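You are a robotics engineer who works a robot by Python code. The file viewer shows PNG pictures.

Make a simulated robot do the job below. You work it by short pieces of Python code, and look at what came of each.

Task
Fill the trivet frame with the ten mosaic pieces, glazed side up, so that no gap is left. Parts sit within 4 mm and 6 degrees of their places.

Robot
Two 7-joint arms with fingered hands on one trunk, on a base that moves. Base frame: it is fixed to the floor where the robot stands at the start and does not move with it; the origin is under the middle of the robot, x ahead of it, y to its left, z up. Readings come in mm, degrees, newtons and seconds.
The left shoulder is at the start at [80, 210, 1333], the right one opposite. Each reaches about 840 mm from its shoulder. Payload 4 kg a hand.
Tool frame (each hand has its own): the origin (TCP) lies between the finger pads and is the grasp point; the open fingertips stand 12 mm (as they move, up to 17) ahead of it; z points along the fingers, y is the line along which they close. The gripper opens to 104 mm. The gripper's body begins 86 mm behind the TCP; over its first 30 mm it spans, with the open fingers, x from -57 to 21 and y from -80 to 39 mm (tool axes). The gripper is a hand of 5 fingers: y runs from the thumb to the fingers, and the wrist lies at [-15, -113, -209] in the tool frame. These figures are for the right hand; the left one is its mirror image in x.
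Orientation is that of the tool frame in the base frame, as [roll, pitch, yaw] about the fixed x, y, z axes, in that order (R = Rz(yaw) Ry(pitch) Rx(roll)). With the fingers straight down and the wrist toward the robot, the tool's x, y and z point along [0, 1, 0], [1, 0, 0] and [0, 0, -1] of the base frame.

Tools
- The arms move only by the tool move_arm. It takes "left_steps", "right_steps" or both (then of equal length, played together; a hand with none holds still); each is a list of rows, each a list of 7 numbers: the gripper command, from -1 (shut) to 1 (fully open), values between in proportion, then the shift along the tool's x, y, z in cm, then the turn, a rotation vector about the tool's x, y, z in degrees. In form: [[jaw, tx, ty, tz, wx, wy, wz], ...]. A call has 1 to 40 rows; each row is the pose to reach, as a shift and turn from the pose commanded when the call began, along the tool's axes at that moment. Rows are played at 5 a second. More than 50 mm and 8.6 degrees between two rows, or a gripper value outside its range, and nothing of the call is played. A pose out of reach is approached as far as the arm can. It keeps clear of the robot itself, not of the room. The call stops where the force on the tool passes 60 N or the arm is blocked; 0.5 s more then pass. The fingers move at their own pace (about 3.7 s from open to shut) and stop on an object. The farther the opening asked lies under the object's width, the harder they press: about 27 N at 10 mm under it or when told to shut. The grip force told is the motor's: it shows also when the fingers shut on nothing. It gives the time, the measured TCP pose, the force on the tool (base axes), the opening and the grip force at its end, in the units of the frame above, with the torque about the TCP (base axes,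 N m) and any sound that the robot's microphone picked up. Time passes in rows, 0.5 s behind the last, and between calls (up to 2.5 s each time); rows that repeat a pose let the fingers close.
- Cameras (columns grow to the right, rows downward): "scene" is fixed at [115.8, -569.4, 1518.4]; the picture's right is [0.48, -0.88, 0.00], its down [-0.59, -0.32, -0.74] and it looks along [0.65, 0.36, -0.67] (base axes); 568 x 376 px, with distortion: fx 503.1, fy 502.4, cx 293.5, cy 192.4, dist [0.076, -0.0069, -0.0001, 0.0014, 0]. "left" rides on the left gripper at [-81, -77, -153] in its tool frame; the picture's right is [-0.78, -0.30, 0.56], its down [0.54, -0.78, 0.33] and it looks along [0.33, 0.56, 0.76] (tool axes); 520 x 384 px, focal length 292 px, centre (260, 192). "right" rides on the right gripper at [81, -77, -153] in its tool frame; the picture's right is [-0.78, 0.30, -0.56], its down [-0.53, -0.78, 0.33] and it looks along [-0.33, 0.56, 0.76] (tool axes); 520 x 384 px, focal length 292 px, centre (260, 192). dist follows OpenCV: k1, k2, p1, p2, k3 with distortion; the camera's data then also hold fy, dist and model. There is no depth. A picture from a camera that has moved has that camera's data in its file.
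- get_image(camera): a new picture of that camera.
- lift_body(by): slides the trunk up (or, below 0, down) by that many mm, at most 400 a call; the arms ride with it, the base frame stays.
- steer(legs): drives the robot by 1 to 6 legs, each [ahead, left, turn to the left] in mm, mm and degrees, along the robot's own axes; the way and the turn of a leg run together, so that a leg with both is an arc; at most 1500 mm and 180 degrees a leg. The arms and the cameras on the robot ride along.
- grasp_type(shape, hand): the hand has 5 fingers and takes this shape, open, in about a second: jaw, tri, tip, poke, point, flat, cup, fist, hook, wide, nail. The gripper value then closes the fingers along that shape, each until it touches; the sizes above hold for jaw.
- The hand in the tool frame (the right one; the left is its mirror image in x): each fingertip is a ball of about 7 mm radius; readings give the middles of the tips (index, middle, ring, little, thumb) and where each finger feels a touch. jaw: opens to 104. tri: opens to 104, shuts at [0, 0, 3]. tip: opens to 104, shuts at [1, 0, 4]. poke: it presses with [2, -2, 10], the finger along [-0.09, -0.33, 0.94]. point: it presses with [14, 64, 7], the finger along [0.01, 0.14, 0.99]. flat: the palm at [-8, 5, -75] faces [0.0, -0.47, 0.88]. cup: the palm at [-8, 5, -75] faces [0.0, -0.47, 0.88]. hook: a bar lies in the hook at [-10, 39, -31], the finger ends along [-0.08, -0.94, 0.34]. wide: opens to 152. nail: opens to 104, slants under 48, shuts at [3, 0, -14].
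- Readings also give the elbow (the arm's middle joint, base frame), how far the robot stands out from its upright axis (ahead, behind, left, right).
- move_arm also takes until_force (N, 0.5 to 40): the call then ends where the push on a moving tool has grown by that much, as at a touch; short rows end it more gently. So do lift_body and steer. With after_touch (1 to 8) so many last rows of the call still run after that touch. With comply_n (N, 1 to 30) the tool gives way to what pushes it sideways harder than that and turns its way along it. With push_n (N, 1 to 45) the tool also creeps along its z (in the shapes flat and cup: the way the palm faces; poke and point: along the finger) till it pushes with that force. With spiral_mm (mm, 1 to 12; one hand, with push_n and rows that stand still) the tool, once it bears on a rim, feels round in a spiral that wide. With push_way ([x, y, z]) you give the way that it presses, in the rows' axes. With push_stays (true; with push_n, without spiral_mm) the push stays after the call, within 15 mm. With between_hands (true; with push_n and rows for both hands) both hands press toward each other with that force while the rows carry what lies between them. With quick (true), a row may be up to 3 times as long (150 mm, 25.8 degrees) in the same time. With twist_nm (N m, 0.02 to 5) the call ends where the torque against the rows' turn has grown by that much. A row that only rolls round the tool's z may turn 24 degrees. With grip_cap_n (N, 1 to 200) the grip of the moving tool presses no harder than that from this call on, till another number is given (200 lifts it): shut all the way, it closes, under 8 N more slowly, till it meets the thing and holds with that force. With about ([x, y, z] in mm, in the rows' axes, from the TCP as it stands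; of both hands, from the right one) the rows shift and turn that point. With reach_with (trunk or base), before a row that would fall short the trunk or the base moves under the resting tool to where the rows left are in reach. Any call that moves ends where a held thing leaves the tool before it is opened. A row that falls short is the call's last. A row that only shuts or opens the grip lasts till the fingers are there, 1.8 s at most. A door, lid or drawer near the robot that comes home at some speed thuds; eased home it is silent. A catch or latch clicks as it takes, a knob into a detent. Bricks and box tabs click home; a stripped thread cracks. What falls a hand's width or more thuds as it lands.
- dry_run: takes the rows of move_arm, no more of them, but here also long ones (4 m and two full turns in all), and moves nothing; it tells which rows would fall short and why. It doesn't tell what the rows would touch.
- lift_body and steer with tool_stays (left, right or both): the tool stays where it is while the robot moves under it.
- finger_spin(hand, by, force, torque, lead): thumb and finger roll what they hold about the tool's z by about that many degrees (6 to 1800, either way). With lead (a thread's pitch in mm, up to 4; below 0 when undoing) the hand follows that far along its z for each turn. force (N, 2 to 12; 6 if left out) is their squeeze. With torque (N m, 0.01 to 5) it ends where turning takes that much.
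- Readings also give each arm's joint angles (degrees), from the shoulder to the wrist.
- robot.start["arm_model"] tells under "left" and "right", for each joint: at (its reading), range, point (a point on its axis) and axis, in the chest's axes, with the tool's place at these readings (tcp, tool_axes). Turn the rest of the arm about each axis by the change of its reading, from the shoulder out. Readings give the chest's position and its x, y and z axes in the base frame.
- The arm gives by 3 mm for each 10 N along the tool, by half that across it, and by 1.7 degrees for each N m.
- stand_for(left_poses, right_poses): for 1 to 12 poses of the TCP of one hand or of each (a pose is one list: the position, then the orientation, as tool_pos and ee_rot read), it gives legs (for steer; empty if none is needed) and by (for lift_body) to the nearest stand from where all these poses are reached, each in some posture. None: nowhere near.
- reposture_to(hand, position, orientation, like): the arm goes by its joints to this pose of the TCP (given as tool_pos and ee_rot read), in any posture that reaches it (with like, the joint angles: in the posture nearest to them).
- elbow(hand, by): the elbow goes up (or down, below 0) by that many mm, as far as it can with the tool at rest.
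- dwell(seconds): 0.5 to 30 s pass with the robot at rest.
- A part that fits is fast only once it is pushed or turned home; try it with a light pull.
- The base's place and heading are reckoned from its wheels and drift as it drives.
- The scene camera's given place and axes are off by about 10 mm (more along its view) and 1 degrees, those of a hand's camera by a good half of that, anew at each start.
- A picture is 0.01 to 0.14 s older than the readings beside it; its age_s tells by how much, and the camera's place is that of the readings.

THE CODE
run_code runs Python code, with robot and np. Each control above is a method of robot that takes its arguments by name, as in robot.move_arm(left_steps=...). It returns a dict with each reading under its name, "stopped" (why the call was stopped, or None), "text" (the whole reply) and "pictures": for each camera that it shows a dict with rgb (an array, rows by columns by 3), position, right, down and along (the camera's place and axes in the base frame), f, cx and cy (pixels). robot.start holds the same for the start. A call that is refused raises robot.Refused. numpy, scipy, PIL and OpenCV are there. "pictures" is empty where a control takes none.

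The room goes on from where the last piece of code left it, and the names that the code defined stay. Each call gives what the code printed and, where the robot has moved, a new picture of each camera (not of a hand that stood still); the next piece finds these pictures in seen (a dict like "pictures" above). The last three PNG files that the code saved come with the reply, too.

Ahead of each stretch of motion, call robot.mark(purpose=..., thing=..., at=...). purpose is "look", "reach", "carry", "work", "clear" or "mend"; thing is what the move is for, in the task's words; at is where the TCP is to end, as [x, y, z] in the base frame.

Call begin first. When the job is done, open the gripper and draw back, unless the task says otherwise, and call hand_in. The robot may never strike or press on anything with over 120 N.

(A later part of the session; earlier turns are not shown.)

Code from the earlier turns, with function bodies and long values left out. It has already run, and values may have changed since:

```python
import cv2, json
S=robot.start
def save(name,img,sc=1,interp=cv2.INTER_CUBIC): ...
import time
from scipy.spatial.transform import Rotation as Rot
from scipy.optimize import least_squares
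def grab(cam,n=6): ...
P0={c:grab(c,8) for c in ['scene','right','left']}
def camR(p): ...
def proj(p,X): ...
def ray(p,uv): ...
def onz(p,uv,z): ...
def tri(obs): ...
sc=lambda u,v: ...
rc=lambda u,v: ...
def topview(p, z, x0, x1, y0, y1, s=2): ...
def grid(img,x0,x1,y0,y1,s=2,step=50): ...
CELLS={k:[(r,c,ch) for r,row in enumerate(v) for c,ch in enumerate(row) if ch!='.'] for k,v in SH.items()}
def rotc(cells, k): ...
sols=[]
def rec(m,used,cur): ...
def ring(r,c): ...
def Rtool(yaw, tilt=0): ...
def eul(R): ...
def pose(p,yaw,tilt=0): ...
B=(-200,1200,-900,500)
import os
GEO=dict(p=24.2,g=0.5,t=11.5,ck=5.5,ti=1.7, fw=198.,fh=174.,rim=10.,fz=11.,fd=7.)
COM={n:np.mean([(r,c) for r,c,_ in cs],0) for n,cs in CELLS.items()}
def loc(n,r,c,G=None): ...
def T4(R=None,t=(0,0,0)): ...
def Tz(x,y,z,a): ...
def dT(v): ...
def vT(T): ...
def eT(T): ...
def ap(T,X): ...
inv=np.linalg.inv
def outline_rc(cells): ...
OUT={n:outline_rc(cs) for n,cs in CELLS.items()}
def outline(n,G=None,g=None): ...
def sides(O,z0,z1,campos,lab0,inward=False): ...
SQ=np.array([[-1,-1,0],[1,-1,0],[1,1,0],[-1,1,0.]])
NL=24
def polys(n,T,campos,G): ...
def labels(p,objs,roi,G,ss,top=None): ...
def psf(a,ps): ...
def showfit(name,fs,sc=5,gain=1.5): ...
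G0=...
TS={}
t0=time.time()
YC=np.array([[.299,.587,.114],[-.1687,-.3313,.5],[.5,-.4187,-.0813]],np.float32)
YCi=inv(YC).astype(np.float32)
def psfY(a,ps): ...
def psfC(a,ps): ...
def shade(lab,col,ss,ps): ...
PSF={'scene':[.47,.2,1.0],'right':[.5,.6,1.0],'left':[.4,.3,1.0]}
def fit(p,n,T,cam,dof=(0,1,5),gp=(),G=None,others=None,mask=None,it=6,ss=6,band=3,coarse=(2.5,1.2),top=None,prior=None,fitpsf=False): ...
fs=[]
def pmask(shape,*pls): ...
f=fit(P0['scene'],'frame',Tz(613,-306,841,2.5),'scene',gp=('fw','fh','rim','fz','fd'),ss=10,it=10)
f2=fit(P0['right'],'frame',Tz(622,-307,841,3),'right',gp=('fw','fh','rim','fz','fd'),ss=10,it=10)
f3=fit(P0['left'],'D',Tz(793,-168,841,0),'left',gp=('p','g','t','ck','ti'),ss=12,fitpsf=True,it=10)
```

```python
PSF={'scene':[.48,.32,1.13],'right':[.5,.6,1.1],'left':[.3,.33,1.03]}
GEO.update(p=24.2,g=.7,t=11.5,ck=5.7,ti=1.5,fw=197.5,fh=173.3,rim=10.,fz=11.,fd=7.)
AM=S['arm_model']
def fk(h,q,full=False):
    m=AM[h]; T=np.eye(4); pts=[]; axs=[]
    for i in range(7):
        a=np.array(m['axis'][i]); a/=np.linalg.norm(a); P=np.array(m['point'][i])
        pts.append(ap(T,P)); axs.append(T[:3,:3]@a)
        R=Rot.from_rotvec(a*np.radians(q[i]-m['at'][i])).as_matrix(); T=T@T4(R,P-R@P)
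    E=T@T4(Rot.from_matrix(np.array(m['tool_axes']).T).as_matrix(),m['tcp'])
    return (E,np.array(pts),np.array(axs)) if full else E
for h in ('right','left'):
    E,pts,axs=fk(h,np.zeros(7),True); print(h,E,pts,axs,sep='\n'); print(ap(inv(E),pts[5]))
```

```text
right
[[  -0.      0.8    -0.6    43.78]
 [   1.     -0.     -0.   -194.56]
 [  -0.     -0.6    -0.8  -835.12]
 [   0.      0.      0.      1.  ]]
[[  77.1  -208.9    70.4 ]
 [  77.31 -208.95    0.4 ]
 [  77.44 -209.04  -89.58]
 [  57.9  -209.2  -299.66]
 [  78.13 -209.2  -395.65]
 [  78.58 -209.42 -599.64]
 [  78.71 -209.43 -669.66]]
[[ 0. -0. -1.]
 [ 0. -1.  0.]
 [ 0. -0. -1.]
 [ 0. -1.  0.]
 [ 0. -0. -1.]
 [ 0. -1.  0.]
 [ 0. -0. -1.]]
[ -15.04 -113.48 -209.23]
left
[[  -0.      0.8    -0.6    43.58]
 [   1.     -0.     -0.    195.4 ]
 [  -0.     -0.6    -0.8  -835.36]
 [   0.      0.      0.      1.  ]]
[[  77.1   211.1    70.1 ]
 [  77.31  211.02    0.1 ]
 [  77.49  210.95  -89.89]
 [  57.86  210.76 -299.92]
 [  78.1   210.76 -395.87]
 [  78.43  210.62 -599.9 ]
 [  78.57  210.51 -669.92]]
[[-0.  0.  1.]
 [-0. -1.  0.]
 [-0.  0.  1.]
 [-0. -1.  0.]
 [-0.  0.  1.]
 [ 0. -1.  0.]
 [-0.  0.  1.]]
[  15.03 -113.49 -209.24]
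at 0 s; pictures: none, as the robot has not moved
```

```python
def rz(a):
    a=np.radians(a); c,s=np.cos(a),np.sin(a); return np.array([[c,-s,0],[s,c,0],[0,0,1.]])
def ry(a):
    a=np.radians(a); c,s=np.cos(a),np.sin(a); return np.array([[c,0,s],[0,1,0],[-s,0,c]])
E0={h:fk(h,np.zeros(7))[:3,:3] for h in AM}
RNG=np.array(AM['right']['range'])
_q4=np.linspace(8,170,700); _d=np.array([np.linalg.norm(np.array([-20,0,-300])+ry(-q)@np.array([20,0,-300])) for q in _q4])
def zyz(R,sg):
    b=np.arccos(np.clip(R[:,2,2],-1,1))*sg
    return np.degrees(np.stack([np.arctan2(sg*R[:,1,2],sg*R[:,0,2]),b,np.arctan2(sg*R[:,2,1],-sg*R[:,2,0])],-1))
def ik(Tc,h='right',nsw=72):
    s=-1 if h=='right' else 1
    Sh=np.array([77.3,-209 if h=='right' else 211,.3]); Wp=ap(Tc,[15*s,-113.5,-209.2]); w=Wp-Sh; d=np.linalg.norm(w)
    if d>_d[0] or d<_d[-1]: return np.zeros((0,7)),np.zeros((0,3)),Wp
    q4=np.interp(-d,-_d,_q4); R4=ry(-q4); e0=np.array([-20,0,-300.]); w0=e0+R4@np.array([20,0,-300.])
    ax=np.cross(w0,w); Ra=Rot.from_rotvec(ax/np.linalg.norm(ax)*np.arccos(np.clip(w0@w/d/np.linalg.norm(w0),-1,1))).as_matrix()
    Rs=Rot.from_rotvec(np.outer(np.linspace(0,2*np.pi,nsw,endpoint=False),w/d)).as_matrix()@Ra
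    Rw=np.transpose(Rs@R4,(0,2,1))@Tc[:3,:3]@E0[h].T; el=Rs@e0+Sh; Q=[]
    for s2 in (1,-1):
        for s6 in (1,-1):
            Q.append(np.c_[zyz(Rs,s2)*[s,-1,s],np.full(nsw,q4),zyz(Rw,s6)*[s,-1,s]])
    return np.vstack(Q),np.tile(el,(4,1)),Wp
def margin(Q): 
    m=np.minimum(Q-RNG[:,0],RNG[:,1]-Q); m[:,3]=np.minimum(m[:,3],Q[:,3]-20); return m.min(1)
def best(Tw,stand,h='right',neg6=True):
    C=Tz(*stand); Q,el,Wp=ik(inv(C)@Tw,h)
    if not len(Q): return -99,None
    m=margin(Q); ew=ap(C,el)
    ok=(ew[:,2]>980)&((np.abs(el[:,1])>230)|(el[:,0]>190))&(el[:,2]<60)
    if neg6: ok&=Q[:,5]<0
    if not ok.any(): return -99,None
    m[~ok]=-99; i=m.argmax(); return m[i],Q[i]
Q,_,_=ik(fk('right',AM['right']['at']),nsw=720); print(Q[np.abs(Q-AM['right']['at']).sum(1).argmin()])
yaws=np.arange(-90,271,15)
for st in [(190,-100,1250,0),(190,-150,1250,30),(190,-225,1250,45),(190,-225,1333,60),(190,-225,1230,60)]:
    print(st); print('  ',' '.join('%4d'%y for y in yaws))
    for n,xy in [(n,TS[n][:2,3]) for n in TS]+[('nl',(550,-230)),('fr',(680,-380))]:
        print(n[:2].ljust(2),' '.join((lambda m:'%4d'%m if m>0 else '   .')(best(T4(Rtool(y),[*xy,855]),st)[0]) for y in yaws))
```

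```text
.   14   27   37   45   51   54   55   53   48   42   32   21    6    .    .    .    .    .    .    .
I     .    .    .    .    .    .   16   27   35   40   42   41   36   29   19    3    .    .    .    .    .    .    .    .    .
J    23   29   34   40   44   48   52   52   47   44   43   44   37   32   29   31   31   36   39   32   26   23   18   15   23
fr   22   25   29   33   37   38   25   20   23   24   29   33   30   30   30   31   34   38   43   43   39   35   29   27   22
nl   29   27   27   24   15    5    .    5   11   18   20   23   25   25   27   29   30   34   39   44   42   39   35   32   29
fr   14   19   25   33   40   46   51   52   49   45   47   47   45   38   37   40   40   45   39   31   23   17   13   12   14
(190, -150, 1250, 30)
    -90  -75  -60  -45  -30  -15    0   15   30   45   60   75   90  105  120  135  150  165  180  195  210  225  240  255  270
A     .    .    .    .    .    .    .    .    .    .   10   17   19   18   11    .    .    .    .    .    .    .    .    .    .
B     .    .    .    .    .    .    .    .   12   23   29   32   32   28   20    8    .    .    .    .    .    .    .    .    .
C     .    .    .    .    .    .    .   15   27   37   44   49   51   50   47   40   32   21    5    .    .    .    .    .    .
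D     9    8   13   18   26   34   42   48   52   55   55   50   48   48   43   37   36   38   39   42   34   25   18   12    9
E     .    .    .   11   22   32   42   51   57   59   58   56   52   46   40   37   34   33   30   19    8    .    .    .    .
F     .    .    .    .    .   11   25   35   43   49   52   53   51   46   39   29   17    0    .    .    .    .    .    .    .
G     .    .    .    .    .    .    0   16   25   31   33   31   26   18    4    .    .    .    .    .    .    .    .    .    .
H     6   13   21   30   39   47   52   56   57   53   51   51   44   38   34   31   28   25   25   21   12    6    2    2    6
I     .    .    1   16   28   39   47   54   60   60   57   50   44   40   35   32   22    9    .    .    .    .    .    .    .
J    30   34   37   41   45   45   39   35   31   30   30   32   35   39   34   30   25   19   16   12   12   16   23   27   30
fr   26   29   31   34   36   37   32   25   19   21   21   19   20   22   25   30   34   28   25   21   17   22   25   29   26
nl   30   27   28   29   30   22   14    8    5    6   19   16   14   14   15   18   21   25   30   26   23   22   27   31   30
fr   26   30   34   38   41   44   46   41   36   33   31   31   33   37   37   35   29   24   20   16   21   24   26   24   26
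(190, -225, 1250, 45)
    -90  -75  -60  -45  -30  -15    0   15   30   45   60   75   90  105  120  135  150  165  180  195  210  225  240  255  270
A     .    .    .    .    .    .    .    .    .    9   20   27   30   29   25   16    2    .    .    .    .    .    .    .    .
B     .    .    .    .    .    .    .   11   24   33   39   42   42   40   34   25   12    .    .    .    .    .    .    .    .
C     .    .    .    .    .    .    8   23   34   43   50   55   57   57   52   46   42   33   21    6    .    .    .    .    .
D    21   15   17   24   29   35   41   46   50   53   51   47   44   44   43   36   32   28   28   30   34   36   29   24   21
E     6   10   16   23   32   40   47   52   55   56   52   49   49   44   38   33   30   27   26   24   25   17   11    7    6
F     .    .    .    .   12   25   36   45   52   58   61   57   52   46   40   36   32   21    7    .    .    .    .    .    .
G     .    .    .    .    .    4   20   31   38   43   45   44   40   33   24   10    .    .    .    .    .    .    .    .    .
H    19   25   30   36   42   46   50   52   50   46   44   43   41   35   35   31   28   23   18   14   19   23   21   15   19
I     1   11   21   31   40   49   56   58   57   55   54   48   41   37   33   30   27   24   17    7    .    .    .    .    1
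J    30   33   37   40   40   38   33   26   25   21   16   20   23   20   19   30   27   21   17   13   11   19   25   28   30
fr   25   28   29   32   33   34   30   23   16   16   18   16   16   16   18   20   28   31   27   23   19   16   18   24   25
nl   28   28   27   27   29   26   18   14    9    4   14   16   14   13   13   14   17   20   24   27   25   22   19   23   28
fr   27   30   34   37   39   42   42   36   31   26   26   25   27   29   32   35   31   27   23   17   13   12   16   24   27
(190, -225, 1333, 60)
    -90  -75  -60  -45  -30  -15    0   15   30   45   60   75   90  105  120  135  150  165  180  195  210  225  240  255  270
A     .    .    .    .    .    .    .    .    .    8   18   23   25   23   17    6    .    .    .    .    .    .    .    .    .
B     .    .    .    .    .    .    .    5   19   27   32   34   33   29   21   10    .    .    .    .    .    .    .    .    .
C     .    .    .    .    .    .    9   23   33   41   47   51   52   51   48   42   34   24   11    .    .    .    .    .    .
D    17   11   21   26   32   39   45   48   52   51   42   49   51   49   49   50   44   38   32   27   20   23   23   19   17
E     .    0    9   18   27   36   45   52   58   60   58   55   57   48   43   35   32   30   26   19   10    1    .    .    .
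F     .    .    .    .    0   16   28   37   44   48   51   50   48   43   35   26   13    .    .    .    .    .    .    .    .
G     .    .    .    .    .    .    4   17   25   29   30   28   22   12    .    .    .    .    .    .    .    .    .    .    .
H     8   15   24   32   40   48   55   56   58   50   48   50   48   42   37   32   29   24   20   16    9    4    2    3    8
I     .    .    2   16   28   37   45   51   56   57   57   54   46   39   32   24   12    .    .    .    .    .    .    .    .
J    35   36   41   42   42   34   24   20   13   12   14   19   28   23   21   16   19   25   20   17   15   18   27   32   35
fr   27   28   30   30   30   24   16   13   23   23   17   11    7    4    5   12   12   17   23   26   22   19   23   26   27
nl   21   22   22   23   22   16   10    5   10   21   25   18   12    7    4    3    6    9   15   23   27   25   22   20   21
fr   31   34   36   39   40   40   34   23   30   25   17   13   17   24   23   22   30   30   25   22   18   15   18   26   31
(190, -225, 1230, 60)
    -90  -75  -60  -45  -30  -15    0   15   30   45   60   75   90  105  120  135  150  165  180  195  210  225  240  255  270
A     .    .    .    .    .    .    .    .   17   28   35   40   41   39   35   27   15    .    .    .    .    .    .    .    .
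B     .    .    .    .    .    .   12   26   36   43   48   49   49   45   38   29   17    .    .    .    .    .    .    .    .
C     .    .    .    .    3   17   29   39   48   56   61   60   57   51   45   40   36   31   28   18    5    .    .    .    .
D    23   18   24   28   33   38   44   48   50   46   41   37   35   36   36   31   30   28   26   22   17   19   23   27   23
E    13   20   25   32   39   44   50   53   53   48   45   44   45   39   34   30   28   26   21   15   10   15   19   16   13
F     .    .    .   10   23   34   44   52   58   60   58   54   48   42   37   33   30   20    7    .    .    .    .    .    .
G     .    .    .    .    .   11   25   34   41   45   46   43   38   31   19    3    .    .    .    .    .    .    .    .    .
H    22   27   33   38   45   49   52   50   45   42   41   42   37   32   30   26   24   19   14    9    6    5    8   16   22
I     2   13   24   34   44   52   57   59   56   54   50   45   40   34   31   28   24   20   10    .    .    .    .    .    2
J    34   36   40   43   41   35   30   26   24   23   25   26   23   22   16   10    8   15   13    8   15   22   27   30   34
fr   29   30   31   33   35   30   25   20   12   13   11    3    2    9   13    9    4   11   22   17   15   20   25   25   29
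nl   23   26   26   27   28   27   21   15    8    3   10    8    5    .    .    .    3    4    9   22   19   20   21   23   23
fr   30   33   37   40   41   41   35   30   26   23   22   23   26   23   22   17   25   21   18   13    9   14   22   26   30
at 0 s; pictures: none, as the robot has not moved
```

```python
def Tof(r,h='right'): return T4(Rot.from_euler('xyz',r[h+'_ee_rot'],degrees=True).as_matrix(),r[h+'_tool_pos'])
def row(T0,T,j):
    v=vT(inv(T0)@T); return [float(j)]+[float(a) for a in np.r_[v[:3]/10,v[3:]]]
def TP(x,y,z,yaw,tilt=0): return T4(Rtool(yaw,tilt),[x,y,z])
def dry_hyp(st,wps):
    M=Tz(3.1,-.6,1332.3,0)@inv(Tz(*st)); T0=Tof(S); e=eT(inv(M)@T0); cur=np.array([*e[:3],e[5]]); rows=[]; lab=[]
    for w in wps:
        w=np.array(w,float); k=max(1,int(np.ceil(abs(w[3]-cur[3])/20)))
        for i in range(1,k+1): q=cur+(w-cur)*i/k; rows.append(row(T0,M@TP(*q),1)); lab.append(q)
        cur=w
    r=robot.dry_run(right_steps=rows); return r,lab
st=(200,-200,1270,40)
for name,w in [('A+',[(985,-195,900,91),(985,-195,850,91),(985,-195,900,91),(545,-345,900,272),(545,-345,850,272)]),('A-',[(985,-195,900,91),(985,-195,850,91),(985,-195,900,91),(545,-345,900,-88),(545,-345,850,-88)]),
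   ('B+',[(960,-310,900,105),(570,-240,900,272),(570,-240,850,272)]),('B-',[(960,-310,900,105),(570,-240,900,-88),(570,-240,850,-88)])]:
    r,lab=dry_hyp(st,w); print(name,len(lab),r['text'])
print({k:v for k,v in r.items() if k not in('pictures','text')})
print('jug base',onz(P0['scene'],[(231,135),(255,135),(207,137)],840),onz(P0['left'],[(260,95)],840))
print('jug top',tri([(P0['scene'],np.array([222,54])),(P0['left'],np.array([186,5]))]))
print('wall',onz(P0['scene'],[(317,118),(511,179)],838),onz(P0['right'],[(343,89)],838))
print('teapot',onz(P0['scene'],[(130,103)],840))
```

```text
A+ 15 every row is in reach
right fingertips at the last pose, as now bent (base frame): [[123.0, -303.0, 911.0], [133.0, -289.0, 910.0], [143.0, -275.0, 914.0], [154.0, -265.0, 933.0], [219.0, -370.0, 912.0]]
A- 14 right hand would fall short: row 12, 13, 14 (row 12: joint 3, 6 at its end (1 is at the shoulder); short by 23.0 mm and 137.0 degrees; another posture of the arm reaches the last pose; with reach_with the robot looks for a place from which the rows are in reach)
right fingertips at the last pose, as now bent (base frame): [[123.0, -303.0, 911.0], [133.0, -289.0, 910.0], [143.0, -275.0, 914.0], [154.0, -265.0, 933.0], [219.0, -370.0, 912.0]]
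B+ 12 every row is in reach
right fingertips at the last pose, as now bent (base frame): [[210.0, -238.0, 911.0], [219.0, -224.0, 910.0], [230.0, -211.0, 914.0], [241.0, -200.0, 933.0], [306.0, -305.0, 912.0]]
B- 13 every row is in reach
right fingertips at the last pose, as now bent (base frame): [[210.0, -238.0, 911.0], [219.0, -224.0, 910.0], [230.0, -211.0, 914.0], [241.0, -200.0, 933.0], [306.0, -305.0, 912.0]]
{'stopped': None, 'every row is in reach': '', 'right fingertips at the last pose, as now bent (base frame)': [[210.0, -238.0, 911.0], [219.0, -224.0, 910.0], [230.0, -211.0, 914.0], [241.0, -200.0, 933.0], [306.0, -305.0, 912.0]]}
jug base [[875.51  13.57 840.  ]
 [902.21 -34.58 840.  ]
 [842.46  56.94 840.  ]] [[886.92  36.73 840.  ]]
jug top (array([ 888.02,   24.78, 1032.88]), [np.float64(0.7698136369860885), np.float64(1.2242437851849182)])
wall [[1035.67 -126.51  838.  ]
 [1025.09 -575.76  838.  ]] [[1034.73 -568.88  838.  ]]
teapot [[866.2  306.69 840.  ]]
at 0 s; pictures: scene
```

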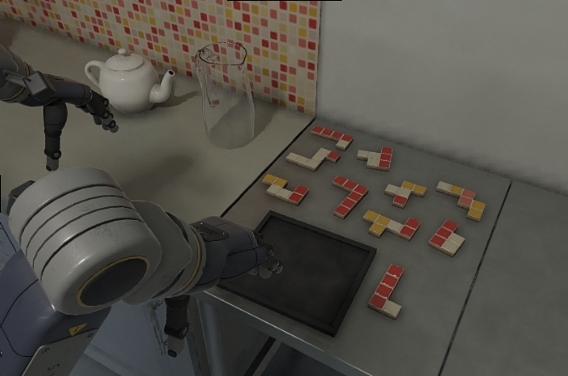

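```python
SOL={p[0]:p for p in sols[1]}
def nominal(n):
    q=SOL[n][5]; m=np.mean([(r,c) for r,c,_ in q],0)
    return Tz(-(m[0]-3)*GEO['p'],-(m[1]-3.5)*GEO['p'],GEO['t']-GEO['fd'],90*SOL[n][1])
PLAN=[('G',90,2),('H',85,182),('B',105,92),('I',80,92),('E',174,2),('D',180,182),('C',88,2),('F',91,182),('J',178,92),('A',91,272)]
poses=[]
for n,a,b in PLAN+[('D',90,92),('E',-6,182)]:
    pk=TS[n][:2,3]-[5,0]; pl=(TS['frame']@nominal(n))[:2,3]
    poses+=[(n+'k',TP(*pk,850,a)),(n+'p',TP(*pl,890,b))]
out=[]
for y in (-100,-150,-200,-250):
    for hd in (20,30,40,50,60):
        for z in (1250,1290,1332):
            ms=[best(T,(205,y,z,hd))[0] for _,T in poses]; o=np.argsort(ms)
            out.append((round(min(ms[:20]),1),y,hd,z,[(poses[i][0],int(ms[i])) for i in o[:5]]))
for o in sorted(out,reverse=True)[:22]: print(o)
```

```text
(np.float64(17.2), -250, 40, 1290, [('Dp', 9), ('Ep', 17), ('Cp', 17), ('Bp', 22), ('Ak', 22)])
(np.float64(16.8), -200, 40, 1250, [('Dp', 1), ('Ip', 16), ('Dp', 18), ('Jk', 18), ('Ep', 18)])
(np.float64(16.2), -250, 40, 1250, [('Dp', 6), ('Bp', 16), ('Ep', 17), ('Jp', 19), ('Cp', 19)])
(np.float64(15.7), -250, 50, 1250, [('Dp', -5), ('Ip', 15), ('Bp', 15), ('Jp', 16), ('Jk', 17)])
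(np.float64(15.5), -200, 40, 1290, [('Dp', 0), ('Cp', 15), ('Ep', 16), ('Jk', 21), ('Bp', 21)])
(np.float64(15.1), -150, 30, 1250, [('Dp', 10), ('Ep', 15), ('Jk', 16), ('Cp', 18), ('Dp', 18)])
(np.float64(15.0), -150, 40, 1250, [('Dp', 12), ('Ip', 15), ('Jk', 15), ('Dp', 16), ('Fp', 16)])
(np.float64(14.9), -200, 50, 1290, [('Dp', 1), ('Cp', 14), ('Ep', 16), ('Bp', 17), ('Jk', 18)])
(np.float64(14.3), -250, 50, 1332, [('Dp', 0), ('Cp', 14), ('Bp', 15), ('Ep', 17), ('Gp', 22)])
(np.float64(13.7), -100, 30, 1290, [('Ep', 13), ('Dp', 14), ('Gk', 15), ('Cp', 16), ('Jk', 17)])
(np.float64(13.6), -250, 40, 1332, [('Dp', 11), ('Ak', 13), ('Cp', 14), ('Ep', 15), ('Ap', 23)])
(np.float64(13.5), -100, 30, 1250, [('Jk', 13), ('Dp', 14), ('Fp', 14), ('Dp', 16), ('Ep', 17)])
(np.float64(13.4), -150, 40, 1290, [('Dp', 7), ('Ep', 13), ('Cp', 14), ('Jk', 18), ('Dp', 19)])
(np.float64(13.2), -200, 50, 1250, [('Dp', 7), ('Ip', 13), ('Jk', 15), ('Fp', 16), ('Dp', 16)])
(np.float64(13.2), -200, 30, 1290, [('Ep', 13), ('Cp', 13), ('Dp', 15), ('Ak', 15), ('Jk', 22)])
(np.float64(13.1), -200, 30, 1250, [('Dp', 9), ('Ep', 13), ('Cp', 16), ('Jk', 19), ('Bp', 20)])
(np.float64(12.9), -100, 40, 1250, [('Jk', 12), ('Fp', 13), ('Dp', 13), ('Ip', 15), ('Dp', 17)])
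(np.float64(12.5), -150, 50, 1250, [('Jk', 12), ('Ip', 13), ('Dp', 13), ('Fp', 13), ('Dp', 14)])
(np.float64(12.5), -150, 30, 1290, [('Dp', 11), ('Ep', 12), ('Cp', 15), ('Jk', 20), ('Ak', 20)])
(np.float64(12.4), -100, 40, 1290, [('Ep', 12), ('Cp', 13), ('Dp', 15), ('Gk', 15), ('Jk', 15)])
(np.float64(12.4), -250, 50, 1290, [('Dp', -4), ('Bp', 12), ('Cp', 18), ('Ep', 19), ('Jk', 21)])
(np.float64(12.3), -250, 60, 1250, [('Dp', 3), ('Ip', 12), ('Ep', 13), ('Dp', 14), ('Jk', 16)])
at 0 s; pictures: none, as the robot has not moved
```

```python
for st in [(205,-200,1290,40),(205,-150,1280,33)]:
    print(st); prev=None
    for n,a,b in PLAN+[('D',90,92),('E',-6,182),('I',170,182),('C',178,92)]:
        pk=TS[n][:2,3]-[5,0]; pl=(TS['frame']@nominal(n))[:2,3]
        w=([prev] if prev else [])+[(*pk,900,a),(*pk,850,a),(*pk,885,a),(*pl,885,b),(*pl,855,b),(*pl,900,b)]
        try: r,lab=dry_hyp(st,w); print(n,a,b,len(lab),r['text'].split('\n')[0][:220])
        except robot.Refused as e: print(n,e)
        prev=w[-1] if len(w) and (n,a,b) in PLAN[:-1] else None
```

```text
(205, -200, 1290, 40)
G 90 2 11 every row is in reach
H 85 182 21 every row is in reach
B 105 92 12 every row is in reach
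I 80 92 8 every row is in reach
E 174 2 20 every row is in reach
D 180 182 21 right hand would fall short: row 19, 20, 21 (row 19: joint 1, 6 at its end (1 is at the shoulder); short by 86.0 mm and 0.0 degrees; another posture of the arm reaches the last pose; with reach_with the robot looks for a
C 88 2 17 right hand would fall short: row 2, 3, 4 (row 2: joint 1, 6 at its end (1 is at the shoulder); short by 52.0 mm and 12.0 degrees; another posture of the arm reaches the last pose; with reach_with the robot looks for a pl
F 91 182 21 right hand would fall short: row 19, 20, 21 (row 19: joint 1, 6 at its end (1 is at the shoulder); short by 36.0 mm and 12.0 degrees; another posture of the arm reaches the last pose; with reach_with the robot looks for 
J 178 92 13 right hand would fall short: row 2, 3, 4, 5, 6, 7 (row 2: joint 1, 6 at its end (1 is at the shoulder); short by 27.0 mm and 7.0 degrees; another posture of the arm reaches the last pose; with reach_with the robot looks 
A 91 272 17 every row is in reach
D 90 92 7 every row is in reach
E -6 182 21 every row is in reach
I 170 182 8 every row is in reach
C 178 92 12 every row is in reach
(205, -150, 1280, 33)
G 90 2 11 every row is in reach
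H 85 182 21 every row is in reach
B 105 92 12 every row is in reach
I 80 92 8 every row is in reach
E 174 2 20 every row is in reach
D 180 182 21 right hand would fall short: row 19, 20, 21 (row 19: joint 1, 6 at its end (1 is at the shoulder); short by 80.0 mm and 0.0 degrees; another posture of the arm reaches the last pose; with reach_with the robot looks for a
C 88 2 17 right hand would fall short: row 2, 3, 4 (row 2: joint 1, 6 at its end (1 is at the shoulder); short by 42.0 mm and 12.0 degrees; another posture of the arm reaches the last pose; with reach_with the robot looks for a pl
F 91 182 21 right hand would fall short: row 19, 20, 21 (row 19: joint 1, 6 at its end (1 is at the shoulder); short by 30.0 mm and 10.0 degrees; another posture of the arm reaches the last pose; with reach_with the robot looks for 
J 178 92 13 right hand would fall short: row 2, 3, 4, 5, 6, 7 (row 2: joint 1, 6 at its end (1 is at the shoulder); short by 12.0 mm and 3.0 degrees; another posture of the arm reaches the last pose; with reach_with the robot looks 
A 91 272 17 every row is in reach
D 90 92 7 every row is in reach
E -6 182 21 every row is in reach
I 170 182 8 every row is in reach
C 178 92 12 every row is in reach
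at 0 s; pictures: scene
```

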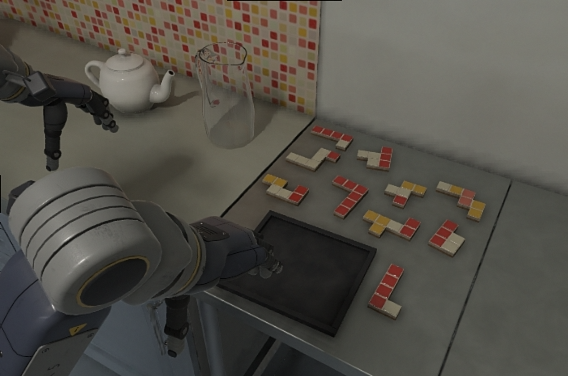

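```python
VAR=PLAN+[('D',90,92),('E',-6,182),('F',1,92),('J',-2,-88),('C',178,92)]
t0=time.time()
for st in [(205,-250,1290,40),(205,-250,1270,25),(205,-200,1270,20),(205,-250,1332,45),(205,-200,1332,40),(205,-280,1290,35),(205,-120,1250,10),(205,-250,1220,25)]:
    o=[]
    for n,a,b in VAR:
        pk=TS[n][:2,3]-[5,0]; pl=(TS['frame']@nominal(n))[:2,3]
        w=[(640,-300,900,92),(*pk,900,a),(*pk,850,a),(*pk,885,a),(*pl,885,b),(*pl,855,b),(*pl,900,b)]
        r,lab=dry_hyp(st,w)
        if 'every row' not in r['text']: o.append('%s%d:%s'%(n,a,r['text'].split('(row')[1][:70]))
    print(st,*o,sep='\n    ')
    if time.time()-t0>100: break
```

```text
(205, -250, 1290, 40)
    C88: 9: joint 6 at its end (1 is at the shoulder); short by 28.0 mm and 8.
    F91: 10: joint 1, 6 at its end (1 is at the shoulder); short by 22.0 mm an
    J178: 6: joint 1, 6 at its end (1 is at the shoulder); short by 7.0 mm and 
    J-2: 10: joint 1, 6 at its end (1 is at the shoulder); short by 7.0 mm and
(205, -250, 1270, 25)
    D180: 10: joint 6 at its end (1 is at the shoulder); short by 17.0 mm and 0
    J-2: 7: joint 6 at its end (1 is at the shoulder); short by 15.0 mm and 8.
(205, -200, 1270, 20)
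    D180: 9: joint 1, 6 at its end (1 is at the shoulder); short by 7.0 mm and 
    J-2: 12: joint 1 at its end (1 is at the shoulder); short by 7.0 mm and 74
(205, -250, 1332, 45)
    F91: 13: joint 6 at its end (1 is at the shoulder); short by 7.0 mm and 0.
    J178: 8: joint 1, 6 at its end (1 is at the shoulder); short by 26.0 mm and
    J-2: 12: joint 1, 6 at its end (1 is at the shoulder); short by 18.0 mm an
(205, -200, 1332, 40)
    F91: 10: joint 6 at its end (1 is at the shoulder); short by 15.0 mm and 5
    J178: 7: joint 1, 6 at its end (1 is at the shoulder); short by 26.0 mm and
(205, -280, 1290, 35)
    G90: 10: joint 6 at its end (1 is at the shoulder); short by 57.0 mm and 1
    F91: 12: joint 6 at its end (1 is at the shoulder); short by 6.0 mm and 0.
    J178: 7: joint 6 at its end (1 is at the shoulder); short by 26.0 mm and 14
    F1: 14: the arm would meet the robot's body; short by 9.0 mm and 3.0 degr
    J-2: 10: joint 6 at its end (1 is at the shoulder); short by 22.0 mm and 1
(205, -120, 1250, 10)
    C178: 7: joint 4 at its end (1 is at the shoulder); short by 31.0 mm and 0.
(205, -250, 1220, 25)
    J-2: 6: joint 1 at its end (1 is at the shoulder); short by 8.0 mm and 5.0
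at 0 s; pictures: scene
```

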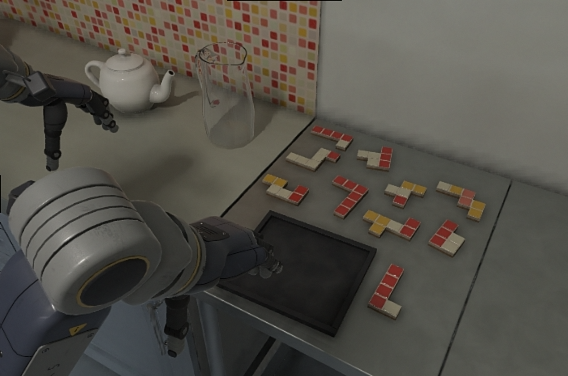

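```python
def seqw(items):
    w=[]
    for n,a,b in items:
        pk=TS[n][:2,3]-[5,0]; pl=(TS['frame']@nominal(n))[:2,3]
        w+=[(*pk,890,a),(*pk,850,a),(*pl,885,b),(*pl,855,b)]
    return w
t0=time.time()
for st in [(205,-170,1230,18),(200,-150,1240,15),(200,-200,1220,20),(200,-200,1200,25),(200,-180,1220,12)]:
    o=[]
    for i in range(len(PLAN)-1):
        try:
            r,lab=dry_hyp(st,[(700,-300,950,92)]+seqw(PLAN[i:i+2]))
            if 'every row' not in r['text']:
                k=int(r['text'].split('(row')[1].split(':')[0]); o.append('%s %s:%s'%(PLAN[i:i+2],lab[k-1],r['text'].split('(row')[1][:70]))
        except robot.Refused as e: o.append(str(e)[:60])
    print(st,[(poses[i][0],int(m)) for i,m in enumerate(best(T,st)[0] for _,T in poses) if m<15],*o,sep='\n    ')
print(time.time()-t0)
```

```text
(205, -170, 1230, 18)
    [('Ep', 5), ('Cp', 3), ('Ak', 10), ('Dp', 9)]
(200, -150, 1240, 15)
    [('Ep', 2), ('Cp', 0), ('Ak', 2), ('Dp', 13)]
(200, -200, 1220, 20)
    [('Ep', 6), ('Cp', 4), ('Ak', 9), ('Dp', 7)]
(200, -200, 1200, 25)
    [('Ep', 9), ('Cp', 6), ('Dp', 3)]
    [('I', 80, 92), ('E', 174, 2)] [ 618.3  -251.19  877.22   40.22]: 19: joint 6 at its end (1 is at the shoulder); short by 8.0 mm and 5.
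    [('E', 174, 2), ('D', 180, 182)] [ 577.89 -359.58  885.    182.  ]: 29: joint 1, 6 at its end (1 is at the shoulder); short by 12.0 mm an
    [('D', 180, 182), ('C', 88, 2)] [ 577.89 -359.58  885.    182.  ]: 9: joint 1, 6 at its end (1 is at the shoulder); short by 12.0 mm and
(200, -180, 1220, 12)
    [('Ep', 1), ('Cp', -1), ('Ak', -8), ('Dp', 11)]
29.597203969955444
at 0 s; pictures: scene
```

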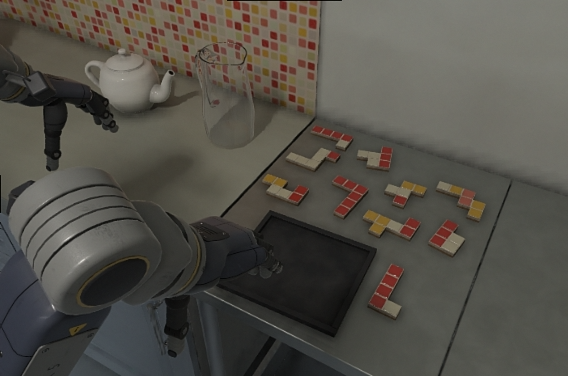

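```python
STAND=(205,-175,1232,19)
def camT(p): return T4(Rot.from_matrix(camR(p).T).as_matrix(),p['position'])
def withcam(p,C):
    q=dict(p); q['position']=C[:3,3].copy(); q['right'],q['down'],q['along']=C[:3,0].copy(),C[:3,1].copy(),C[:3,2].copy(); return q
HE0={h:inv(Tof(S,h))@camT(S['pictures'][h]) for h in ('left','right')}; print(HE0)
LM=pmask((384,520),[(0,220),(90,165),(140,124),(185,128),(225,140),(255,160),(250,180),(215,200),(190,203),(230,232),(250,275),(305,318),(303,348),(250,340),(205,315),(148,288),(120,345),(70,384),(0,384)])
P0['left']['mask']=LM
ims=[]
for L in [(560,140,945,15),(560,140,945,30),(520,120,945,35),(620,140,945,10)]:
    p=withcam(P0['left'],TP(*L)@HE0['left'])
    lab=labels(p,TS,(0,0,520,384),GEO,1); im=np.stack([lab*10]*3,-1); im[LM]=(0,0,120); ims.append(im)
    print(best(TP(*L),STAND,'left'))
save('a.png',np.vstack([np.hstack(ims[:2]),np.hstack(ims[2:])]))
```

```text
{'left': array([[  -0.77,    0.54,    0.33,  -80.37],
       [  -0.3 ,   -0.78,    0.56,  -76.24],
       [   0.56,    0.33,    0.76, -151.6 ],
       [   0.  ,    0.  ,    0.  ,    1.  ]]), 'right': array([[  -0.78,   -0.54,   -0.33,   80.33],
       [   0.3 ,   -0.78,    0.55,  -77.04],
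       [  -0.56,    0.33,    0.76, -153.36],
       [   0.  ,    0.  ,    0.  ,    1.  ]])}
(np.float64(44.70045004784036), array([ 57.57,  79.3 , -95.21,  88.86, 113.82, -69.01, -69.86]))
(np.float64(44.49153162513753), array([ 62.51,  79.3 , -96.71,  95.83, 107.71, -59.8 , -53.8 ]))
(np.float64(37.61237566866656), array([  69.39,   82.84, -102.31,  108.17,  104.3 ,  -51.42,  -44.21]))
(np.float64(42.199820319805696), array([ 44.33,  81.8 , -95.33,  72.25, 120.16, -72.17, -78.57]))
at 0 s; pictures: a.png
```

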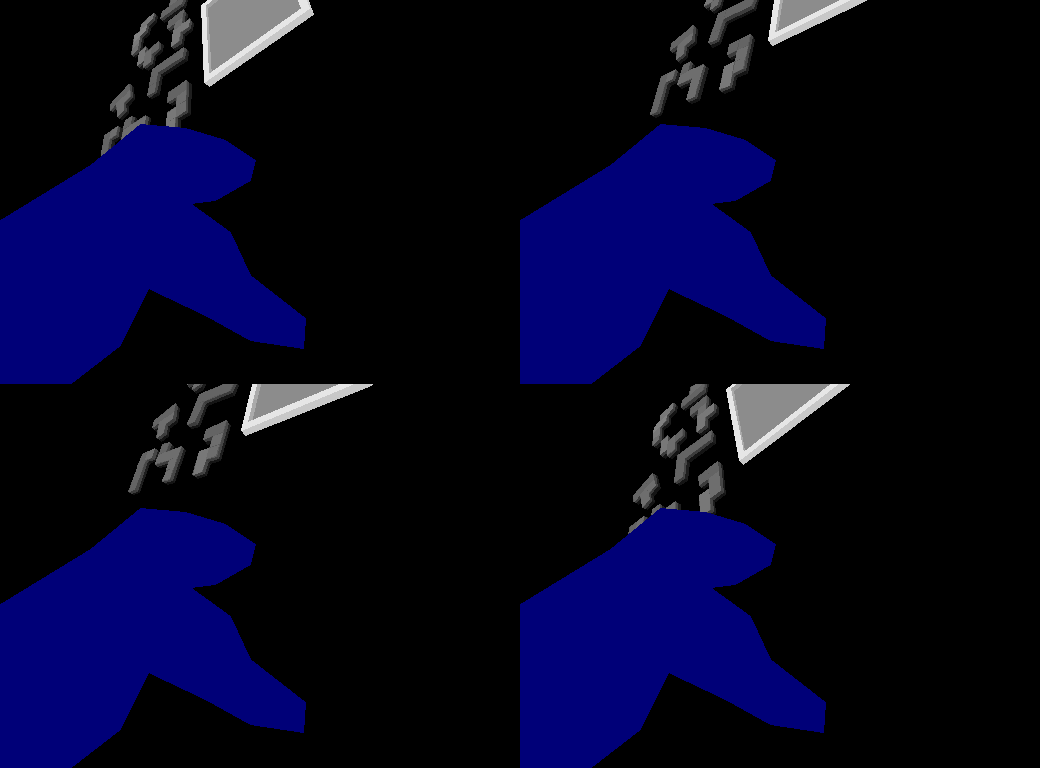

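```python
from scipy.spatial.transform import Slerp
def lin(T0,T1,n):
    sl=Slerp([0,1],Rot.from_matrix([T0[:3,:3],T1[:3,:3]])); s=np.arange(1,n+1)/n; s=s*s*(3-2*s)
    return [T4(sl(a).as_matrix(),T0[:3,3]+(T1[:3,3]-T0[:3,3])*a) for a in s]
ims=[]; M=Tz(3.1,-.6,1332.3,0)@inv(Tz(*STAND))
for L,tx in [((560,110,990,20),-25),((540,100,1000,25),-30),((580,90,1020,15),-22),((500,80,1020,35),-25)]:
    T=TP(*L)@dT(np.array([0,0,0,tx,0,0])); p=withcam(P0['left'],T@HE0['left'])
    lab=labels(p,TS,(0,0,520,384),GEO,1); im=np.stack([lab*10]*3,-1); im[LM]=(0,0,120); ims.append(im)
    T0=Tof(S,'left'); print(p['position'],eT(M@T),robot.dry_run(left_steps=[row(T0,q,1) for q in lin(T0,M@T,18)])['text'].split('\n')[0])
save('a.png',np.vstack([np.hstack(ims[:2]),np.hstack(ims[2:])]))
```

```text
[ 438.93  207.65 1095.18] [ 431.55  153.3  1090.3   155.      0.      1.  ] every row is in reach
[ 407.22  194.57 1093.17] [ 409.38  150.35 1100.3   150.      0.      6.  ] every row is in reach
[ 469.38  192.33 1132.  ] [ 443.95  127.87 1120.3   158.      0.     -4.  ] every row is in reach
[ 357.79  142.99 1125.18] [ 365.05  144.46 1120.3   155.      0.     16.  ] every row is in reach
at 0 s; pictures: scene, a.png
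```

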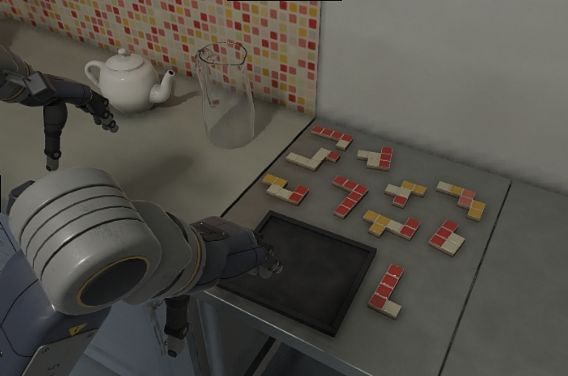

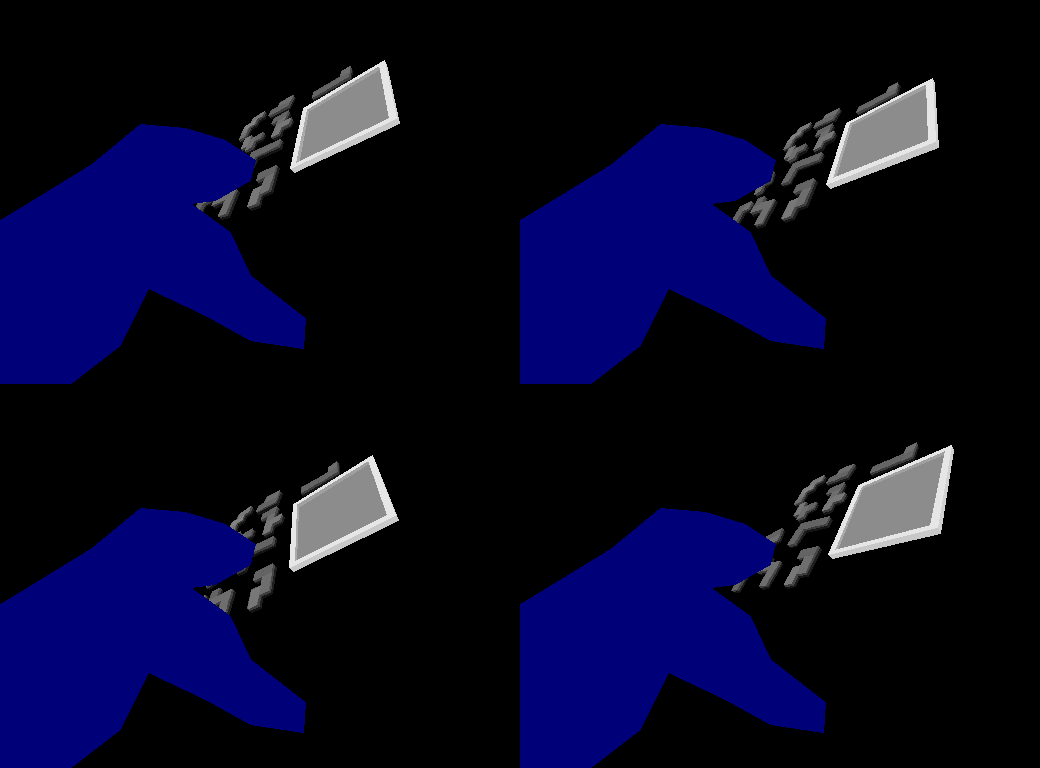

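```python
LOG=[]
def show(r,h='right'):
    print('t',r['clock'],'stop',r['stopped'],'pos',r[h+'_tool_pos'],r[h+'_ee_rot'],'F',r[h+'_wrist_force'],'w',r[h+'_width'],'gf',r[h+'_grip_force'],'tips',r[h+'_fingertips'][0],r[h+'_fingertips'][4],'q',r[h+'_joint angles'],'chest',r['chest position'],
      {k:v for k,v in r.items() if k not in S and k!='pictures'})
def snap(r,tag,cams=('right',),n=6):
    d=dict(tag=tag,r={k:v for k,v in r.items() if k!='pictures'},T=Tof(r),cmd=globals().get('CMD'))
    for c in cams: d[c]=grab(c,n if c!='scene' else 3)
    LOG.append(d); return d
TL=M@TP(560,110,990,20)@dT(np.array([0,0,0,-25,0,0])); T0=Tof(S,'left')
robot.mark(purpose='clear',thing='left hand, out of the way of the mosaic pieces',at=[float(v) for v in TL[:3,3]])
r=robot.move_arm(left_steps=[row(T0,q,1) for q in lin(T0,TL,17)]); show(r,'left')
robot.mark(purpose='reach',thing='mosaic pieces',at=[648,-387,989])
th=np.radians(19.2); d=(rz(-19.2/2+.2)@[202,-176,0])*(th/2)/np.sin(th/2)
r=robot.steer(legs=[[float(d[0]),float(d[1]),19.2]]); show(r); snap(r,'drive')
r=robot.lift_body(by=-100); print(r['text']); d=snap(r,'lift',('right','left','scene'))
```

```text
t 4.0 stop None pos [431.7, 154.8, 1090.8] [155.1, -0.1, 0.8] F [-0.3, -1.0, -0.4] w 103.7 gf 0.1 tips [-5.6, 57.5, 3.4] [0.2, -59.2, 1.8] q [29.2, 31.5, -11.8, 89.2, 77.9, -115.4, -68.3] chest [2.3, 0.4, 1333.2] {"left joints allow a turn about the tool's z of": [120.0, -120.0]}
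t 6.5 stop None pos [651.4, -385.5, 1090.0] [-179.9, -0.1, 109.0] F [0.5, -0.3, 0.3] w 103.6 gf 0.0 tips [6.0, 57.9, 2.1] [-0.2, -59.5, 2.7] q [40.7, 16.7, 3.1, 129.6, 26.5, -115.4, -25.7] chest [207.6, -172.6, 1331.7] {}
clock: 8.2
left_tool_pos: [562.6, 113.6, 991.2]
left_ee_rot: [155.1, 0.0, 19.7]
left_wrist_force: [-0.1, 0.4, -0.4]
left_ft_torque: [0.0, -0.03, 0.01]
left_width: 103.7
left_grip_force: 0.1
left_shape: jaw
left_fingertips: [[-5.6, 57.5, 3.4], [11.4, 59.0, 3.6], [27.7, 60.4, -0.1], [43.0, 56.5, -18.6], [0.2, -59.2, 1.8]]
left_joint angles: [29.2, 31.5, -12.0, 89.2, 78.0, -115.3, -68.1]
left_elbow: [302.7, 159.9, 967.4]
right_tool_pos: [648.9, -384.7, 990.8]
right_ee_rot: [-179.9, 0.0, 109.0]
right_wrist_force: [0.1, 0.4, -0.4]
right_ft_torque: [-0.03, 0.02, 0.02]
right_width: 103.6
right_grip_force: 0.0
right_shape: jaw
right_fingertips: [[6.0, 57.9, 2.1], [-11.7, 58.8, 3.8], [-28.4, 59.4, 0.8], [-42.8, 57.3, -18.9], [-0.2, -59.5, 2.7]]
right_joint angles: [41.0, 16.9, 2.8, 129.5, 26.6, -115.4, -25.6]
right_elbow: [409.0, -373.4, 939.0]
trunk travel left (down, up): [-608.0, 232.0]
robot x, y, heading: [204.3, -172.6, 18.9]
stands out: [494.0, 270.0, 398.0, 407.0]
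chest position: [207.2, -174.2, 1233.0]
chest axes: [[0.9459, 0.3244, -0.002], [-0.3244, 0.9459, 0.0002], [0.0019, 0.0005, 1.0]]
at 8 s; pictures: scene, right, left
```

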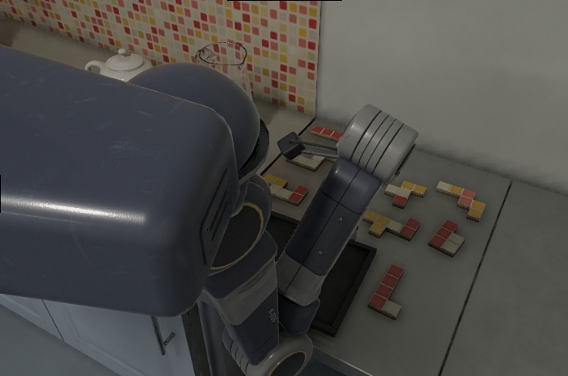

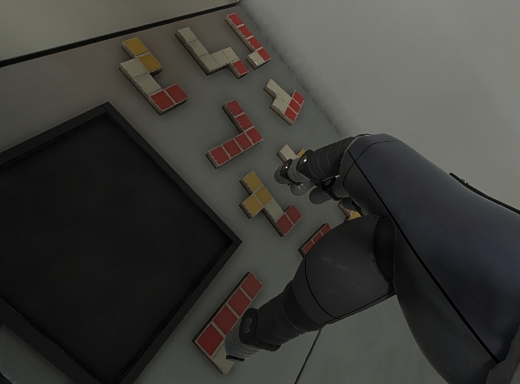

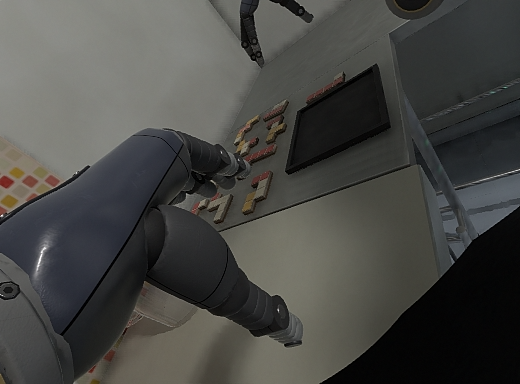

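```python
RM104=P0['right']['mask']
for d in LOG:
    d['right']['mask']=RM104; print(eT(inv(d['T'])@camT(d['right'])),d['right']['position'],d['right']['along'])
LOG[1]['left']['mask']=LM
GEO.update(p=24.,g=.7,t=11.5,ck=5.7,ti=1.5,fw=196.,fh=172.,rim=10.,fz=11.,fd=7.)
ZT=852.
# map scaled about the scene camera to pitch 24
cp=P0['scene']['position']; k=(cp[2]-ZT)/(cp[2]-841)
MAP={n:T4(T[:3,:3],cp+(T[:3,3]-cp)*k) for n,T in TS.items()}
def overlay(p,objs,sc=2,gain=1.8,roi=None,G=None):
    G=G or GEO; roi=roi or (0,0,p['rgb'].shape[1],p['rgb'].shape[0])
    im=np.clip(cv2.resize((np.clip(p['rgb'][roi[1]:roi[3],roi[0]:roi[2]]*gain/255,0,1)**.8*255).astype(np.float32),None,fx=sc,fy=sc,interpolation=cv2.INTER_CUBIC),0,255).astype(np.uint8)
    for n,T in objs.items():
        Ls=[SQ*[G['fh']/2,G['fw']/2,0],SQ*[G['fh']/2+G['rim'],G['fw']/2+G['rim'],0]] if n=='frame' else [outline(n[0],G)]
        for O in Ls:
            X=ap(T,O)
            if ((X-p['position'])@p['along']).min()<15: continue
            cv2.polylines(im,[np.round(((proj(p,X)-roi[:2])*sc-.5)*16).astype(np.int32)],True,(0,255,255) if len(n)!=2 else (0,255,0),1,cv2.LINE_AA,4)
    if p.get('mask') is not None:
        cs,_=cv2.findContours(cv2.resize(p['mask'][roi[1]:roi[3],roi[0]:roi[2]].astype(np.uint8),None,fx=sc,fy=sc,interpolation=cv2.INTER_NEAREST),cv2.RETR_LIST,cv2.CHAIN_APPROX_NONE); cv2.drawContours(im,cs,-1,(90,90,255),1)
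    return im
def sqrtinfo(f,floor=(.06,.06,.06,.12,.12,.08)):
    H=f['H'][:6,:6]+1e-5*np.eye(6); v0=np.linalg.solve(H,f['g'][:6]); Cv=inv(H)+np.diag(np.square(floor))
    return np.linalg.cholesky(inv(Cv)).T,v0
FLF=(.08,.08,.08,.04,.04,.03)
def lin_obs(p,cam,objs,names=None,ss=5,top=None,ctx=True):
    out={}; Ci=inv(camT(p))
    for n in (names or objs):
        oth={k:v for k,v in objs.items() if k!=n and np.linalg.norm(v[:2,3]-objs[n][:2,3])<(200 if 'frame' in (k,n) else 120) and (v[:3,3]-p['position'])@p['along']>(110 if k=='frame' else 60)} if ctx else None
        f=fit(p,n,objs[n],cam,dof=range(6),it=1,coarse=(),ss=(3 if n=='frame' and cam=='right' else ss),others=oth,top=top)
        if f is not None: out[n]=(Ci@f['Tl'],)+(sqrtinfo(f,FLF) if n=='frame' else sqrtinfo(f))+(f['vis'],f['rms'])
    return out
def ores(o,C,T): return o[1]@(vT(inv(o[0])@inv(C)@T)-o[2])
def coarse_align(p,objs,z=None,rng=30):
    # shift of the camera in the plane by correlation of warm colours
    z=z or ZT; B=(480,1040,-600,-100); tv=topview(p,z,*B,s=1); a=np.clip((tv[...,0]-tv[...,2])/(tv.sum(2)/3+15)-.3,0,1)
    col=np.zeros(256,np.float32); col[10]=1; col[12]=.8; col[13]=.4; q=dict(p)
    lab=labels(p,{n:T for n,T in objs.items() if n!='frame' and (T[:3,3]-p['position'])@p['along']>60},(0,0,p['rgb'].shape[1],p['rgb'].shape[0]),GEO,1); q['rgb']=col[lab]
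    b=topview(q,z,*B,s=1); m=cv2.matchTemplate(np.pad(a,rng).astype(np.float32),b.astype(np.float32),cv2.TM_CCORR); i,j=np.unravel_index(m.argmax(),m.shape)
    return withcam(p,T4(t=(i-rng,j-rng,0))@camT(p))
def locate(p,cam,objs,names=None,it=4,sig=(3,.6),top=None,verbose=False):
    C0=camT(p); sg=np.array([sig[0]]*3+[sig[1]]*3)
    for k in range(it):
        ob=lin_obs(p,cam,objs,names,top=top); C=camT(p)
        s=least_squares(lambda v:np.concatenate([ores(o,C@dT(v),objs[n]) for n,o in ob.items()]+[vT(inv(C0)@C@dT(v))/sg]),np.zeros(6),loss='soft_l1',f_scale=2)
        p=withcam(p,C@dT(s.x*(1.3 if k<it-2 else 1)))
        if verbose: print(s.x,round(s.cost,1))
        if np.abs(s.x/[.05,.05,.05,.015,.015,.015]).max()<1: break
    p['obs']=ob; p['cost']=s.cost; p['last']=s.x; return p
t0=time.time()
V=[('scene',P0['scene']),('right',P0['right']),('right',LOG[0]['right']),('right',LOG[1]['right']),('left',LOG[1]['left'])]
VW=[]
for cam,p in V:
    p['C0']=camT(p); q=locate(coarse_align(p,MAP),cam,MAP,it=8,sig=(8,1)); VW.append((cam,q)); print(cam,vT(inv(p['C0'])@camT(q)),q['cost'],q['last'],list(q['obs']))
print(time.time()-t0)
save('a.png',overlay(VW[2][1],MAP)); save('b.png',overlay(VW[3][1],MAP)); save('c.png',overlay(VW[4][1],MAP))
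```

```text
[  81.32  -77.8  -152.22   23.58   33.87  159.17] [ 551.7 -334.1 1242.5] [ 0.63 -0.14 -0.76]
[  80.25  -76.07 -152.37   23.6    33.74  159.27] [ 551.1 -333.5 1143.3] [ 0.63 -0.14 -0.76]
scene [-0.02  0.36  0.21  0.02  0.   -0.02] 49.79011710198452 [ 0.01 -0.03  0.05 -0.   -0.    0.  ] ['A', 'B', 'C', 'D', 'E', 'F', 'G', 'H', 'I', 'J', 'frame']
right [ 3.03 11.42 -6.16 -0.08 -0.21  0.84] 60.59029216720309 [-0.45 -0.81 -0.73 -0.08  0.03  0.02] ['A', 'B', 'C', 'D', 'E', 'F', 'G', 'H', 'I', 'J', 'frame']
right [ -7.21  17.04 -17.14   0.08  -0.59   0.68] 51.400386469266664 [ 0.1  -0.07 -0.12 -0.01 -0.01  0.  ] ['A', 'B', 'C', 'D', 'E', 'F', 'G', 'H', 'I', 'J', 'frame']
right [ -7.11  20.32 -14.64   0.91  -0.23   0.53] 59.646858311548066 [ 0.18 -0.24 -0.54 -0.04 -0.03  0.03] ['A', 'B', 'C', 'D', 'E', 'F', 'H', 'J', 'frame']
left [ 10.48 -17.51  15.84   0.82   0.24   0.74] 32.09936047913421 [-1.11  0.21 -0.31  0.04  0.12  0.  ] ['A', 'C', 'D', 'E', 'F', 'G', 'H', 'I', 'J', 'frame']
28.759256839752197
at 8 s; pictures: a.png, b.png, c.png
```

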